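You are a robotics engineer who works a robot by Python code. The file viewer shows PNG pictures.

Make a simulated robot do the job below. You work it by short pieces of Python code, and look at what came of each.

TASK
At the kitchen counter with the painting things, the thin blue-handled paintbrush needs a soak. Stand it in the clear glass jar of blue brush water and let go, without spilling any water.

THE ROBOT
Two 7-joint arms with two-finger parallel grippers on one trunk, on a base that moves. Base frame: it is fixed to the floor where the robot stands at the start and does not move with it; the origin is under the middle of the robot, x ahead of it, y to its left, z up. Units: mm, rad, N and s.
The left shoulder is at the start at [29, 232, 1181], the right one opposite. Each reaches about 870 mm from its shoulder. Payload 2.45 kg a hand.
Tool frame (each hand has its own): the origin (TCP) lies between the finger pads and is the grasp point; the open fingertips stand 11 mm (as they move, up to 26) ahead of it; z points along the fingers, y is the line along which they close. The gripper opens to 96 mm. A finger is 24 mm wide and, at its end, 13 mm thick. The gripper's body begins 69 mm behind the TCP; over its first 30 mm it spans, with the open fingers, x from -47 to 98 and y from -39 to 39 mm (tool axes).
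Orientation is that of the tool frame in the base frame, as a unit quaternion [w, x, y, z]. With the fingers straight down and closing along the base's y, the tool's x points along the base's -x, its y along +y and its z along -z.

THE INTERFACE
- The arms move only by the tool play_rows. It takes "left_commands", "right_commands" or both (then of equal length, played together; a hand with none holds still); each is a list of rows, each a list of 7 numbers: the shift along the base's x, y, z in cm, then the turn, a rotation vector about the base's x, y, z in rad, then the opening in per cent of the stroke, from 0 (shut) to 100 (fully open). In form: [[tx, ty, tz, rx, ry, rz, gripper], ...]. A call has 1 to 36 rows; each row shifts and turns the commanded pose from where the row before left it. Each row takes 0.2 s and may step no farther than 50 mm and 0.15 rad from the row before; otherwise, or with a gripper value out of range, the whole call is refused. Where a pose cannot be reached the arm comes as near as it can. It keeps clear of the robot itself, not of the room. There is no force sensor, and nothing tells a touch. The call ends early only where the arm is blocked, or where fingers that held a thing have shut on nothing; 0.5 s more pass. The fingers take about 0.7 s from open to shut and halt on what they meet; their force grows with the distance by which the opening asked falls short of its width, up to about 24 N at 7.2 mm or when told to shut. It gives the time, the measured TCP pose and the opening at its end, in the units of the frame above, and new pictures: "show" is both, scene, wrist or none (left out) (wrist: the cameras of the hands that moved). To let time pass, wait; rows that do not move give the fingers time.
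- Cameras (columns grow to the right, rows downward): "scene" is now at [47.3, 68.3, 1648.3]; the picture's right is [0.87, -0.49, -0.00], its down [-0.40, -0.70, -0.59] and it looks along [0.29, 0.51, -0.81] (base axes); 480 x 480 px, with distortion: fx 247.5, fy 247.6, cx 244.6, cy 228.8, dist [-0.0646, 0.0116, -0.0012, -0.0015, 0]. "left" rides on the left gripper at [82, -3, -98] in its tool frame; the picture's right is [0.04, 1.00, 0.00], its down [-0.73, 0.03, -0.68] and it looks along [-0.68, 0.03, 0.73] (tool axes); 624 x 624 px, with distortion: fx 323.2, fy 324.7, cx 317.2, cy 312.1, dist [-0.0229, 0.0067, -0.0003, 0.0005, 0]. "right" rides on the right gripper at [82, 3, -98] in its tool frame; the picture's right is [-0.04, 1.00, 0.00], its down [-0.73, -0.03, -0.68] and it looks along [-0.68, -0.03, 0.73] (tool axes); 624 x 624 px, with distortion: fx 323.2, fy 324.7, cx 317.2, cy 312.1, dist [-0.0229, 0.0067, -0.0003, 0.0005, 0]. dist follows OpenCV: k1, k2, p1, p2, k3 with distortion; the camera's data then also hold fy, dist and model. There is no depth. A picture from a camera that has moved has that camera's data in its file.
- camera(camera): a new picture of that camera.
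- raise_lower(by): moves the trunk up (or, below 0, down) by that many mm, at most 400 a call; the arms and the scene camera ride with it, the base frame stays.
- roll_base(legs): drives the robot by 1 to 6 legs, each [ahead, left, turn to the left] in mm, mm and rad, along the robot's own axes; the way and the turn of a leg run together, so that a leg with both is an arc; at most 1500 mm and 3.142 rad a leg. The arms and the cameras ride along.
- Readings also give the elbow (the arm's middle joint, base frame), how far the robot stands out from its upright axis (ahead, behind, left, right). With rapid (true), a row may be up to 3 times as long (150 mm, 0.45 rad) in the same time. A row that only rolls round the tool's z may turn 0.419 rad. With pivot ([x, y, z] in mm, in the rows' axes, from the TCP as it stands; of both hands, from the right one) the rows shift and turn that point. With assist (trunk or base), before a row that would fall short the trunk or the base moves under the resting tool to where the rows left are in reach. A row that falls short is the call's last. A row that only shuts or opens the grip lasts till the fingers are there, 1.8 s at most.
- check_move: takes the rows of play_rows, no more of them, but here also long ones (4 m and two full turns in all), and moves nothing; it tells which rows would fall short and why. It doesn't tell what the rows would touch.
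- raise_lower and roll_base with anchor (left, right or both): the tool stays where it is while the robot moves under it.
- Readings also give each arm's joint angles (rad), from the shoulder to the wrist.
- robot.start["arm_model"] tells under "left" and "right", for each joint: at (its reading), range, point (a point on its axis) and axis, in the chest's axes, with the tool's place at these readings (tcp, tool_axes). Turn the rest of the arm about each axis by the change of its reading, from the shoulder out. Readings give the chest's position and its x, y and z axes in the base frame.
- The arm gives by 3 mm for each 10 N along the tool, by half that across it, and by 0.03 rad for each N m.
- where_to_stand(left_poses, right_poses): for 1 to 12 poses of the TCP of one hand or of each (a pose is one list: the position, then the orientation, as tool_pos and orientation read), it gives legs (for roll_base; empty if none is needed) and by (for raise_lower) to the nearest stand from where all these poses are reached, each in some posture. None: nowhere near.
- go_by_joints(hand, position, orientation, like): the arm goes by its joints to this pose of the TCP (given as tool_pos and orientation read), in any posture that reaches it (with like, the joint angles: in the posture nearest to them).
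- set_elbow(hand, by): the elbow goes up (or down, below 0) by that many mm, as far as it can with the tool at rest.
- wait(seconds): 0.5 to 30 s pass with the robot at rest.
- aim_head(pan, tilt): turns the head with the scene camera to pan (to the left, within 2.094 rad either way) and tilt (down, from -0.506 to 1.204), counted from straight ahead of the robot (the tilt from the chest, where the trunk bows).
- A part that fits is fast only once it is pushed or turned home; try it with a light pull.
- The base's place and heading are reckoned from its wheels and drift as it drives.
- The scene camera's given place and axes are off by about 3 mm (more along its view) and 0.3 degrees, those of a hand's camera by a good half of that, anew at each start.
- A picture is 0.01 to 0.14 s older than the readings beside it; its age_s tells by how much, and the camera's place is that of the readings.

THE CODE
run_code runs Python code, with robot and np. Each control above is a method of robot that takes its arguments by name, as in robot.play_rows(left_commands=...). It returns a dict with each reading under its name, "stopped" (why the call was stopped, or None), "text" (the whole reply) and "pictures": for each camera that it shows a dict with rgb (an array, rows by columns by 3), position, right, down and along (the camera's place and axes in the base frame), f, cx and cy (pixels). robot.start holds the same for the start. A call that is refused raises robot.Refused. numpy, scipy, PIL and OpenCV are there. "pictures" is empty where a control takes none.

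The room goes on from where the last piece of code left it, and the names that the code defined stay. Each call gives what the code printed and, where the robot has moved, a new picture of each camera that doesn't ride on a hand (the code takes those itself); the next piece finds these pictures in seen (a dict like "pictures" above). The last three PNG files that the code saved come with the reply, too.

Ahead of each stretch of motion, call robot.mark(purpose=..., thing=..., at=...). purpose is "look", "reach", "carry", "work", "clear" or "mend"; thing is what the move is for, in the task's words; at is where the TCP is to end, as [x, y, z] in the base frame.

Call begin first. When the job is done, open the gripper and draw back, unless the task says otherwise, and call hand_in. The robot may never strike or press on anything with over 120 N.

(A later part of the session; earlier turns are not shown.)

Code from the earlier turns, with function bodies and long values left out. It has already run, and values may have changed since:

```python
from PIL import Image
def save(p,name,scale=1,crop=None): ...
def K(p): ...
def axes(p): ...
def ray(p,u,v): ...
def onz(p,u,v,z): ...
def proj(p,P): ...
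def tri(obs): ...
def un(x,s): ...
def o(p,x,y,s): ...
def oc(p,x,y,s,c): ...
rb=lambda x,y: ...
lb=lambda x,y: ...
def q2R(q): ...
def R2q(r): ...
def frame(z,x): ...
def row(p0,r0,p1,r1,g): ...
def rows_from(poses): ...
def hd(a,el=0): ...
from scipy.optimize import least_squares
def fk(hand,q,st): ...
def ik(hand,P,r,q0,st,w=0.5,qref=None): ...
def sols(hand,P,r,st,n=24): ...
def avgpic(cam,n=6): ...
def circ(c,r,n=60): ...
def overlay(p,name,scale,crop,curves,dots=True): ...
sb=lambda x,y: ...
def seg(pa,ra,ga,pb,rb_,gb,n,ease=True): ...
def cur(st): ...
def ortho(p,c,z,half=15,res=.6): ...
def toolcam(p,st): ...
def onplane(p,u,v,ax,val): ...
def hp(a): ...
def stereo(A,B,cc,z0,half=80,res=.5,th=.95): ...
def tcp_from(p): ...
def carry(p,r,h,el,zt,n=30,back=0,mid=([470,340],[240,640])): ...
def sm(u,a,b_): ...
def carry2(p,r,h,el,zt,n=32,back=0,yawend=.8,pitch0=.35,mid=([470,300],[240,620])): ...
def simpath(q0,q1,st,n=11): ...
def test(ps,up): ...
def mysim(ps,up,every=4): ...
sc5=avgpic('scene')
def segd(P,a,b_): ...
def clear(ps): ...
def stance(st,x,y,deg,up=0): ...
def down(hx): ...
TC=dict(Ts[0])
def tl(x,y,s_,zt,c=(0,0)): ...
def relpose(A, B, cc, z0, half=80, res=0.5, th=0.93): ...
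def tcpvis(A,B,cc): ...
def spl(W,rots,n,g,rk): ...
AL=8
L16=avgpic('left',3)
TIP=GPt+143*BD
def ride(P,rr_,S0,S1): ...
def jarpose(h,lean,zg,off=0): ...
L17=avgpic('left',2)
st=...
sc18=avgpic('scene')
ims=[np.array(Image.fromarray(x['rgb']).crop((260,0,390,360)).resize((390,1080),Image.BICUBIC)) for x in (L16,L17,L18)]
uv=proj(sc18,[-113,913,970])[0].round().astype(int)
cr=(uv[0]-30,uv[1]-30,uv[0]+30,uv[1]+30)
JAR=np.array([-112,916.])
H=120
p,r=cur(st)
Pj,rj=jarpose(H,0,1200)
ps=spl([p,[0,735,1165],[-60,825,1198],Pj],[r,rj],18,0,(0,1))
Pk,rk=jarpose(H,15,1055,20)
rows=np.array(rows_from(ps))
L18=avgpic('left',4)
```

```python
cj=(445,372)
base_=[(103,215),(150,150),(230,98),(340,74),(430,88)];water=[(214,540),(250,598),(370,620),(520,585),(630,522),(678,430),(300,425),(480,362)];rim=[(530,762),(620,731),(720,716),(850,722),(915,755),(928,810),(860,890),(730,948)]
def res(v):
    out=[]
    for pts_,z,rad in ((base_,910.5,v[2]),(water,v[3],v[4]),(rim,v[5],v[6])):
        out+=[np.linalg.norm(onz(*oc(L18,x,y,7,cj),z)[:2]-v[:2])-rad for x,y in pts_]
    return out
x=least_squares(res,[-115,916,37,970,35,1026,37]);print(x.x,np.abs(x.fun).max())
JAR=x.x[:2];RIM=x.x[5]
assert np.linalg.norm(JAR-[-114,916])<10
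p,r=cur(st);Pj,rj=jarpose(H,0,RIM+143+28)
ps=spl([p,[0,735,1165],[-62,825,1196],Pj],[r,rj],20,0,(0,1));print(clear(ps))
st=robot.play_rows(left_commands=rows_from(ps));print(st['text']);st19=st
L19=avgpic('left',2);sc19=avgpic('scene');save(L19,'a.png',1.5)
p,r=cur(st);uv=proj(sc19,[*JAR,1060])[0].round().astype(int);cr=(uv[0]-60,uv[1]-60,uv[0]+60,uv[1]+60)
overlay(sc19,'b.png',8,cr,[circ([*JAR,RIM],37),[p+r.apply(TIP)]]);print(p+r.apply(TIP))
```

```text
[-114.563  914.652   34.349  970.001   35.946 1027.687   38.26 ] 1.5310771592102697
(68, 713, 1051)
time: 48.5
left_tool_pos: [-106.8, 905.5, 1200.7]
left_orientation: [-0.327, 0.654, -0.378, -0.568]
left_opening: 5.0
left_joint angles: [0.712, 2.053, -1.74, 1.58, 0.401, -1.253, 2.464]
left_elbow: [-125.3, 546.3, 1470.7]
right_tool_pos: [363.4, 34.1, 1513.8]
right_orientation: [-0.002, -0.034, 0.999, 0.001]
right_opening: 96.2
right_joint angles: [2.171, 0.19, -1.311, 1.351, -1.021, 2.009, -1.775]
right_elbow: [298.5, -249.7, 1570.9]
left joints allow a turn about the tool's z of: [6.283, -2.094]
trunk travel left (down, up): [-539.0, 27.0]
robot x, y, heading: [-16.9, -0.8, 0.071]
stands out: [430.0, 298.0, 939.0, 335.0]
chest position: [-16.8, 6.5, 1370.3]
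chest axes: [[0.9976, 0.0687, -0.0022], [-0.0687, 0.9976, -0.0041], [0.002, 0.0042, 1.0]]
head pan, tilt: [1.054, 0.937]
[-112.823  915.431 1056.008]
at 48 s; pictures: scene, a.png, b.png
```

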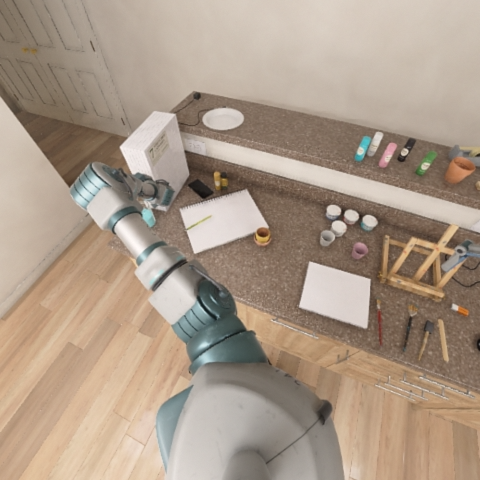

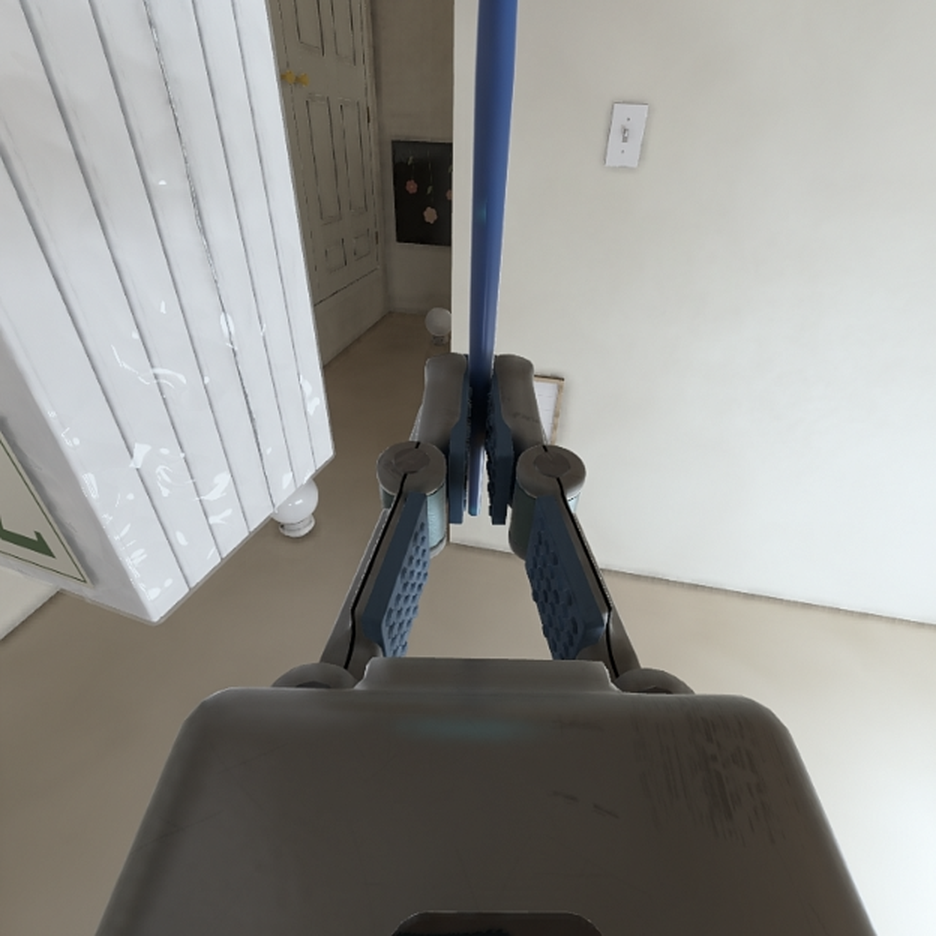

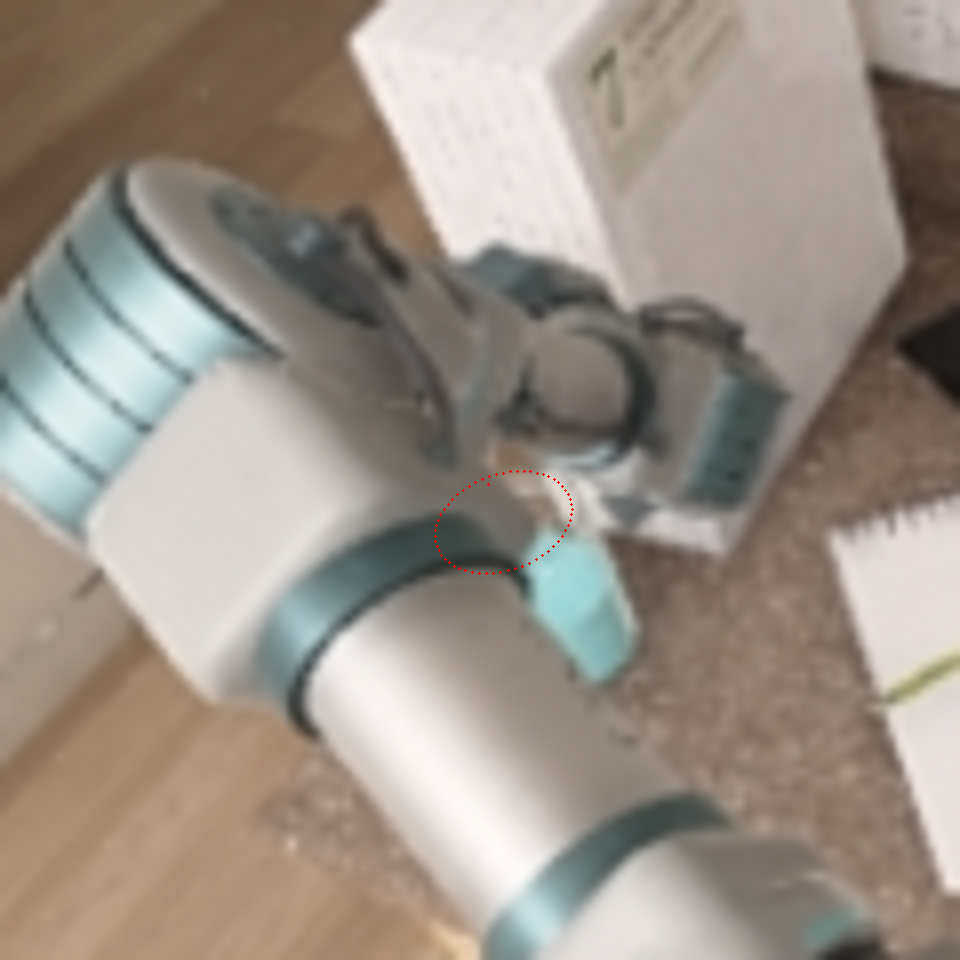

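```python
def tippose(tip,lean):
    rJ=frame(hd(H,-AL-lean),[0,0,-1]);return np.array(tip)-rJ.apply(TIP),rJ
p,r=cur(st);t0=p+r.apply(TIP);t1=np.r_[JAR,926]-hd(H)*21
ps=[(p,r,0)]
for u in np.linspace(0,1,13)[1:]:
    v=sm(u,0,1);w=sm(u,.2,1);tp=t0+(t1-t0)*[w,w,v];ps.append((*tippose(tp,13*w),0))
c=robot.check_move(left_commands=rows_from(ps+[(ps[-1][0]-[0,0,12],ps[-1][1],0)]));print(c['text'],clear(ps))
if 'every row' in c['text']:
    robot.mark(purpose='carry',thing='thin blue-handled paintbrush',at=[float(v) for v in ps[-1][0]-[0,0,10]])
    st=robot.play_rows(left_commands=rows_from(ps));print(st['text']);st20=st
    L20=avgpic('left',3);sc20=avgpic('scene');p,r=cur(st);print(p+r.apply(TIP))
    overlay(L20,'a.png',1.5,(0,0,624,624),[circ([*JAR,RIM],38)])
    uv=proj(sc20,[*JAR,1000])[0].round().astype(int);cr=(uv[0]-60,uv[1]-60,uv[0]+60,uv[1]+60)
    overlay(sc20,'b.png',8,cr,[circ([*JAR,RIM],37)])
```

```text
every row is in reach (64, 911, 926)
time: 51.2
left_tool_pos: [-116.2, 913.3, 1069.4]
left_orientation: [-0.284, 0.714, -0.412, -0.49]
left_opening: 5.0
left_joint angles: [0.738, 1.819, -1.977, 1.337, 0.538, -0.962, 2.601]
left_elbow: [-84.5, 569.3, 1406.9]
right_tool_pos: [363.4, 34.0, 1513.8]
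right_orientation: [-0.002, -0.034, 0.999, 0.001]
right_opening: 96.2
right_joint angles: [2.171, 0.19, -1.311, 1.351, -1.019, 2.009, -1.775]
right_elbow: [298.5, -249.7, 1570.9]
left joints allow a turn about the tool's z of: [5.76, -1.92]
trunk travel left (down, up): [-539.0, 27.0]
robot x, y, heading: [-16.9, -0.8, 0.071]
stands out: [430.0, 298.0, 950.0, 335.0]
chest position: [-16.7, 6.6, 1370.3]
chest axes: [[0.9976, 0.0687, -0.0024], [-0.0687, 0.9976, -0.0042], [0.0021, 0.0043, 1.0]]
head pan, tilt: [1.054, 0.937]
[-105.484  895.223  925.772]
at 51 s; pictures: scene, a.png, b.png
```

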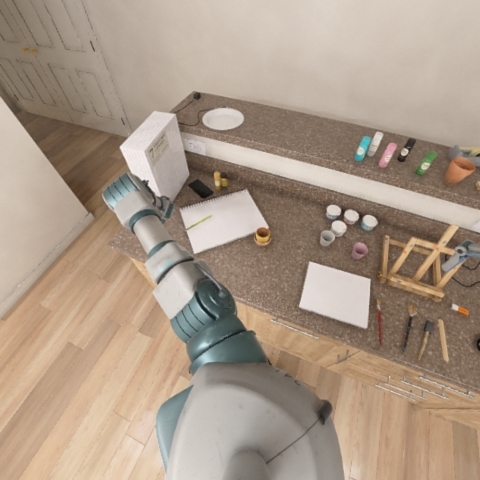

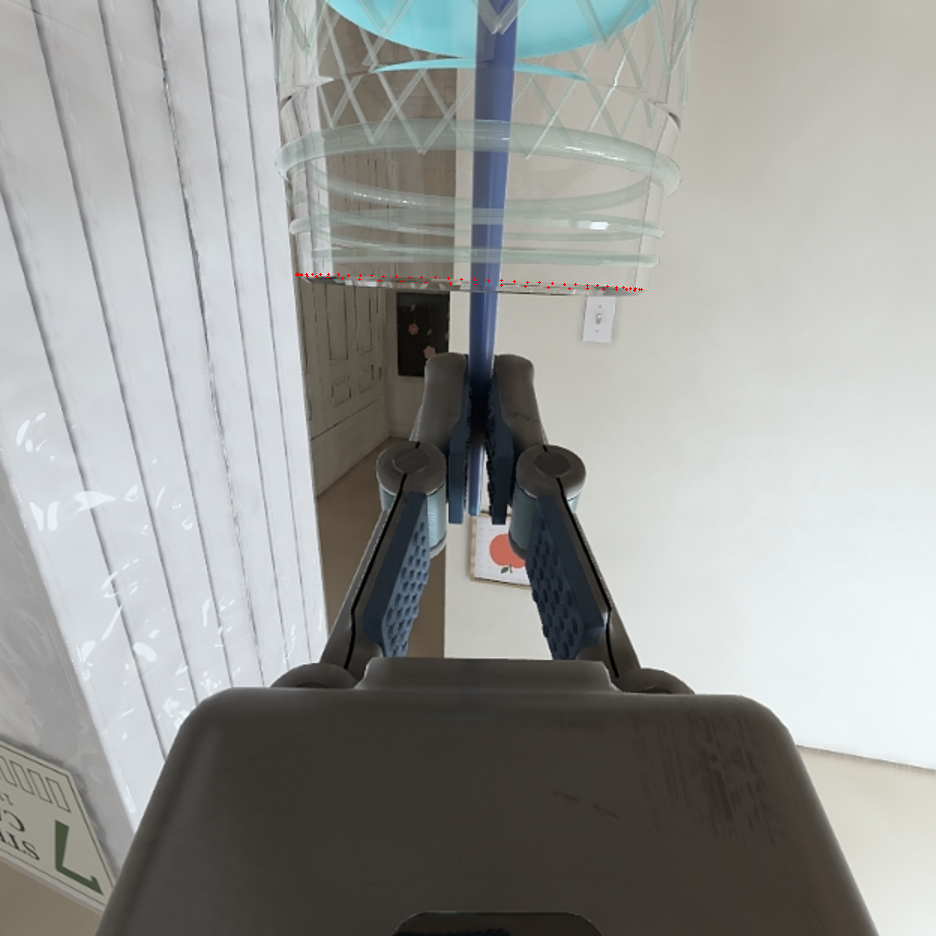

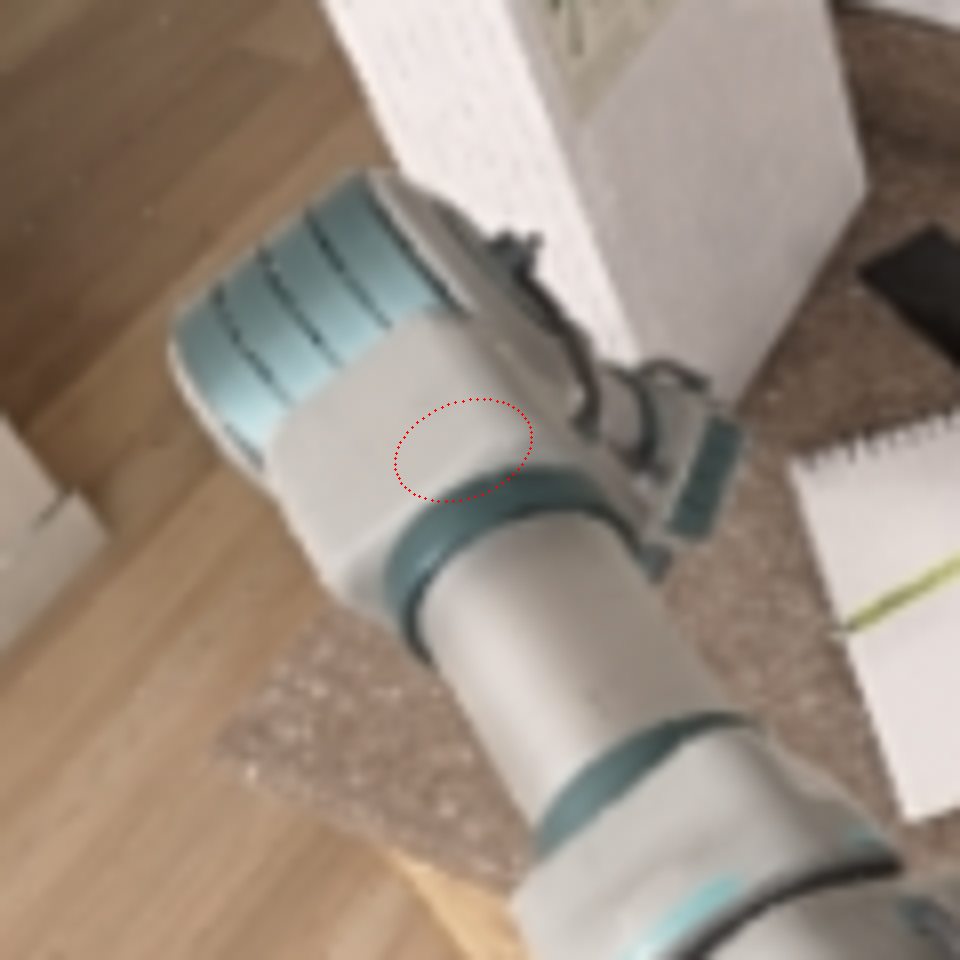

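```python
p,r=cur(st)
st=robot.play_rows(left_commands=rows_from(seg(p,r,0,p-[0,0,10],r,0,3)));print(st['stopped'],st['left_tool_pos'],st['left_opening'])
L21=avgpic('left',2);save(L21,'a.png',2,(150,0,490,400))
p,r=cur(st);Pend=p-hd(H)*150+[0,0,45]
robot.mark(purpose='clear',thing='thin blue-handled paintbrush',at=[float(v) for v in Pend])
st=robot.play_rows(left_commands=[[0,0,0,0,0,0,14],[0,0,0,0,0,0,35]]);print(st['stopped'],st['left_tool_pos'],st['left_opening'])
L22=avgpic('left',2);save(L22,'b.png',2,(150,0,490,400))
```

```text
None [-116.8, 913.7, 1058.8] 5.0
None [-116.4, 913.2, 1058.7] 33.9
at 54 s; pictures: scene, a.png, b.png
```

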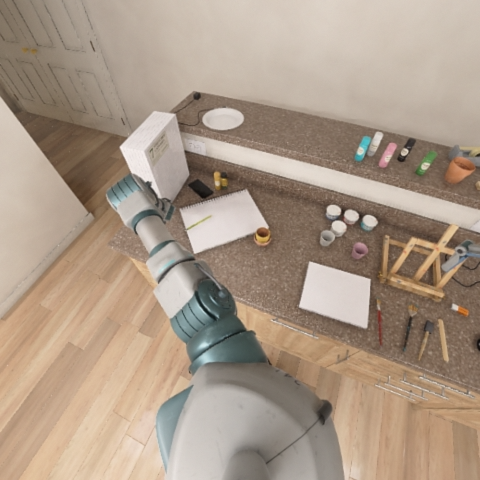

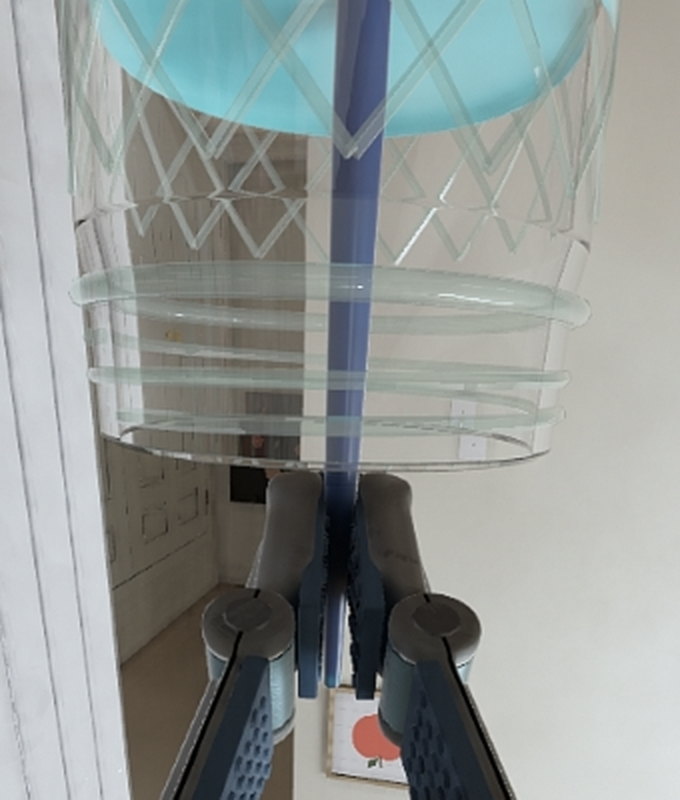

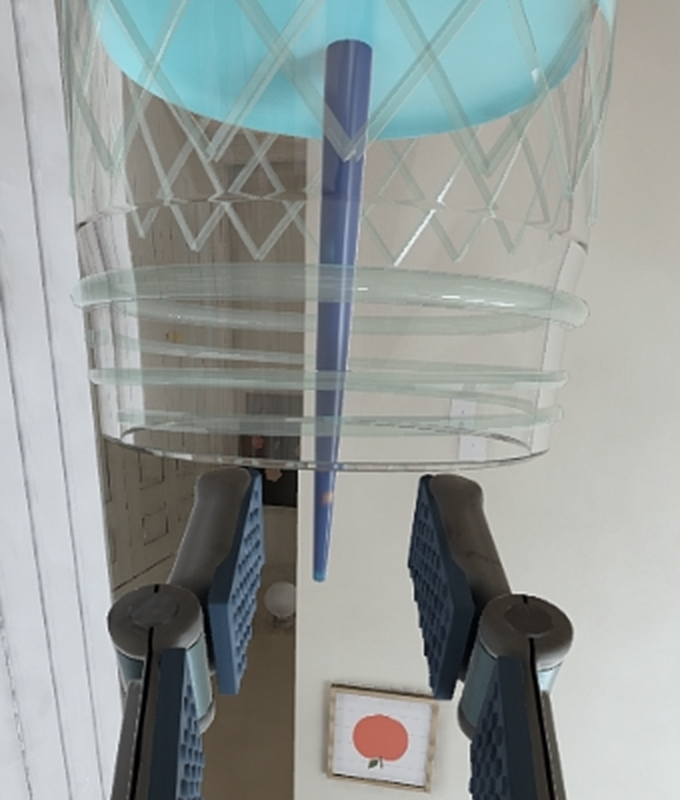

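```python
p,r=cur(st);Pend=p-hd(H)*170+[0,0,70];rE=frame(hd(H,-40),[0,0,-1])
robot.mark(purpose='clear',thing='thin blue-handled paintbrush',at=[float(v) for v in Pend])
ps=seg(p,r,35,Pend,rE,100,9);ps=[(a,b_,35+65*sm(i/9,.3,.9)) for i,(a,b_,g) in enumerate(ps)]
c=robot.check_move(left_commands=rows_from(ps));print(c['text'])
if 'every row' in c['text']:
    st=robot.play_rows(left_commands=rows_from(ps));print(st['stopped'],st['left_tool_pos'],st['left_opening'])
    L23=avgpic('left',3);sc23=avgpic('scene')
    overlay(L23,'a.png',1.6,(0,0,624,624),[circ([*JAR,RIM],38),circ([*JAR,970],36)]);save(sc23,'b.png',3,(80,80,480,400));save(sc5,'c.png',3,(80,80,480,400))
```

```text
every row is in reach
None [-30.2, 767.5, 1130.3] 95.7
at 56 s; pictures: scene, a.png, b.png, c.png
```

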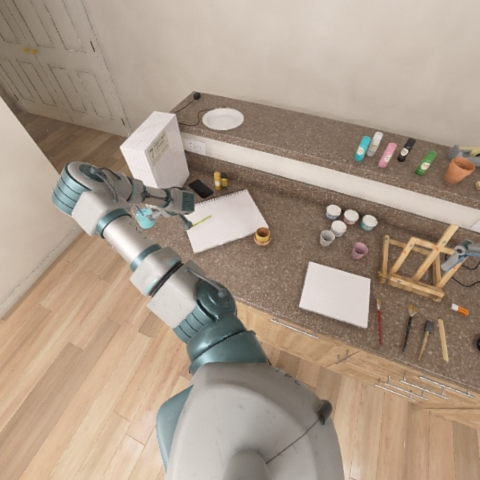

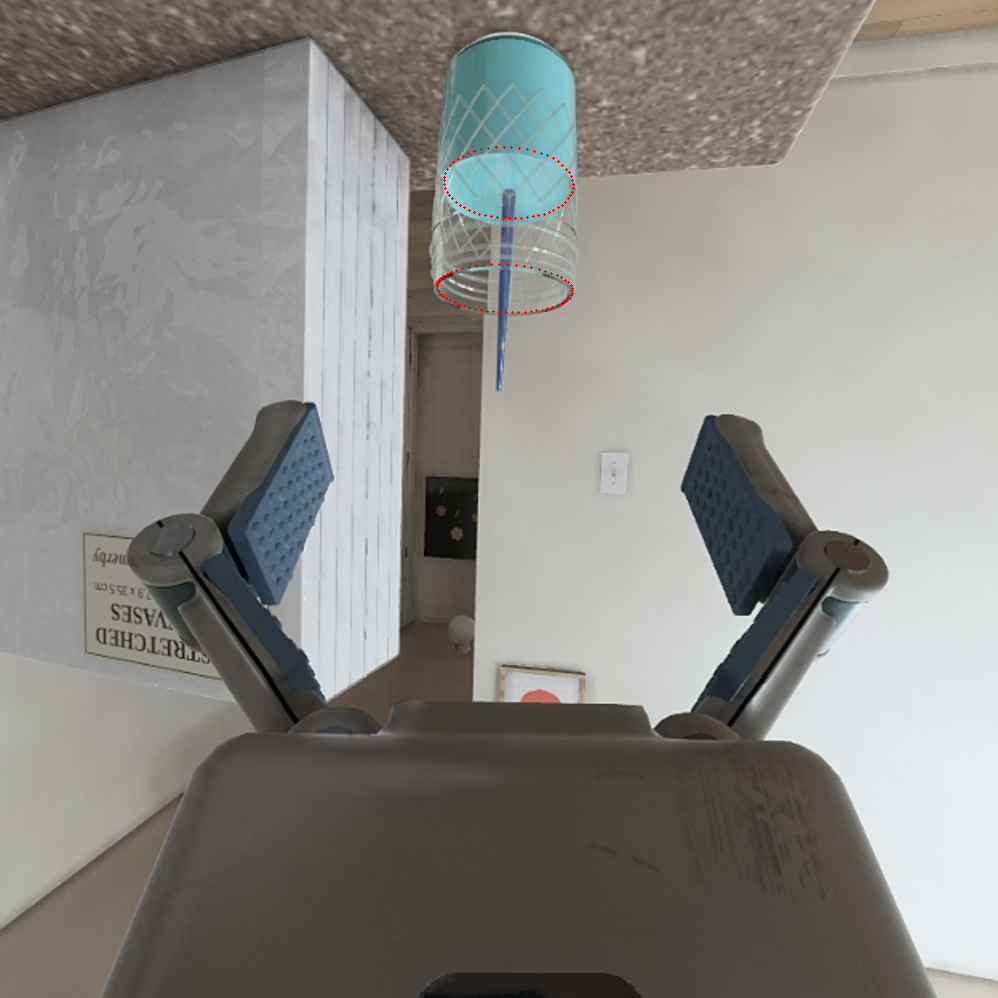

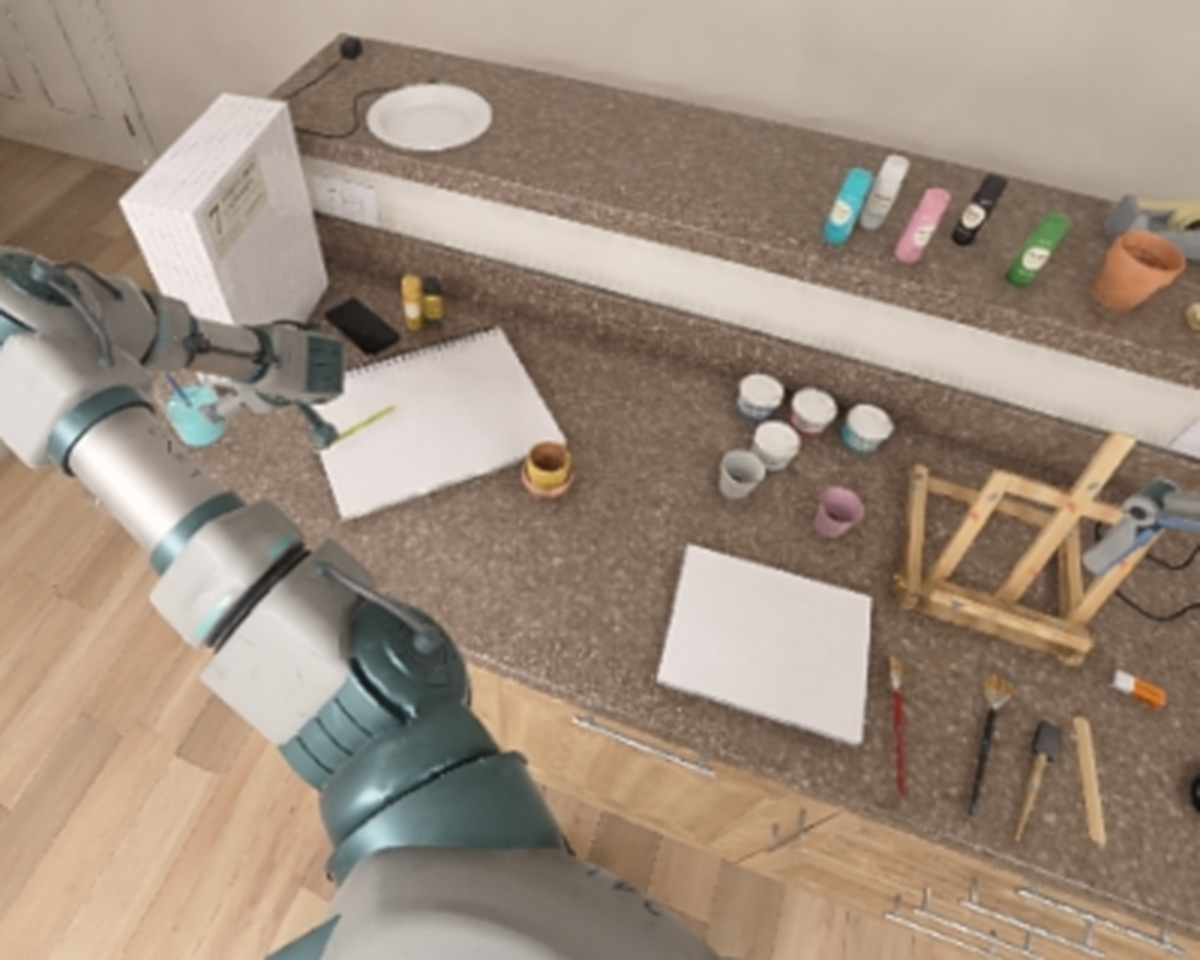

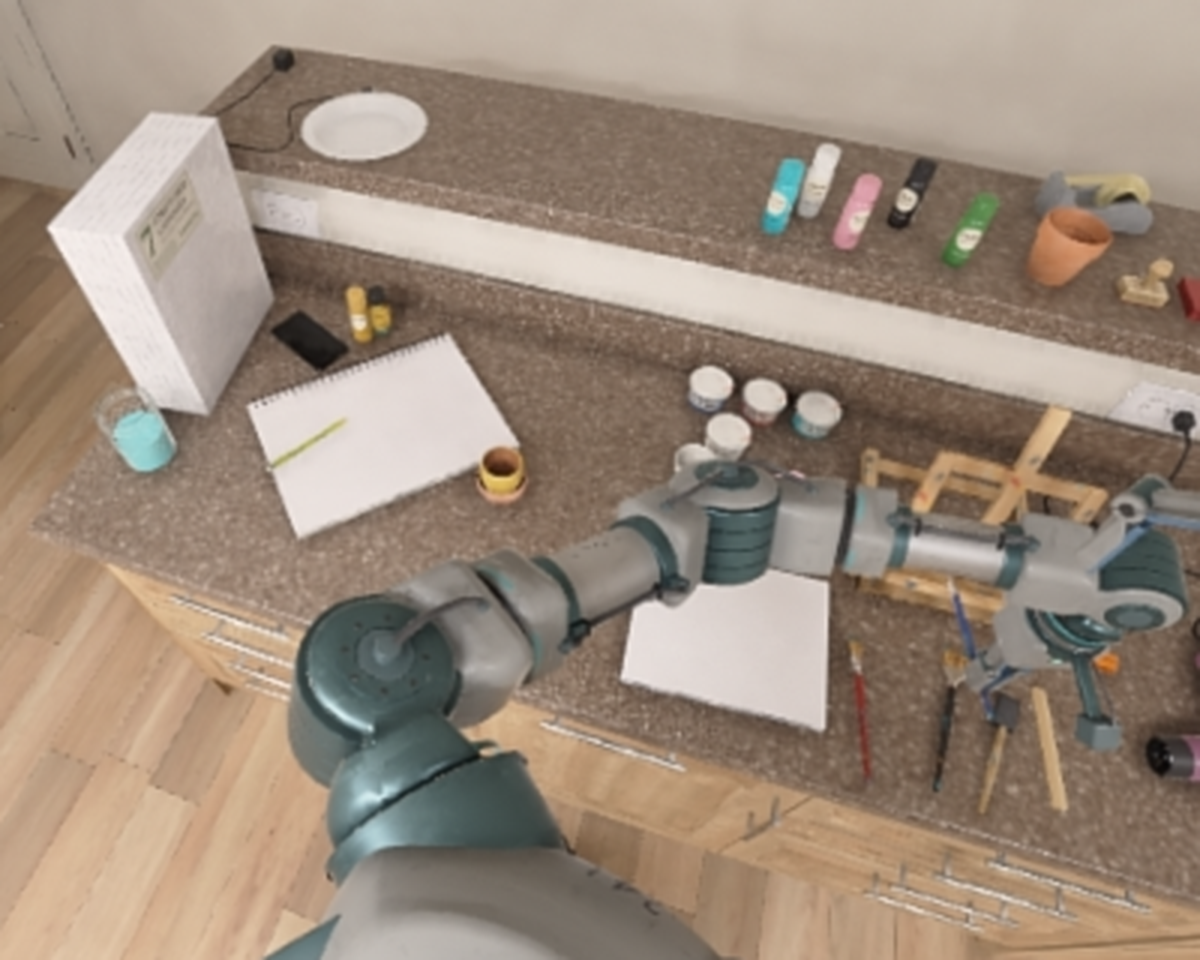

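Request:
hand_in()

```text
Handed in.
```

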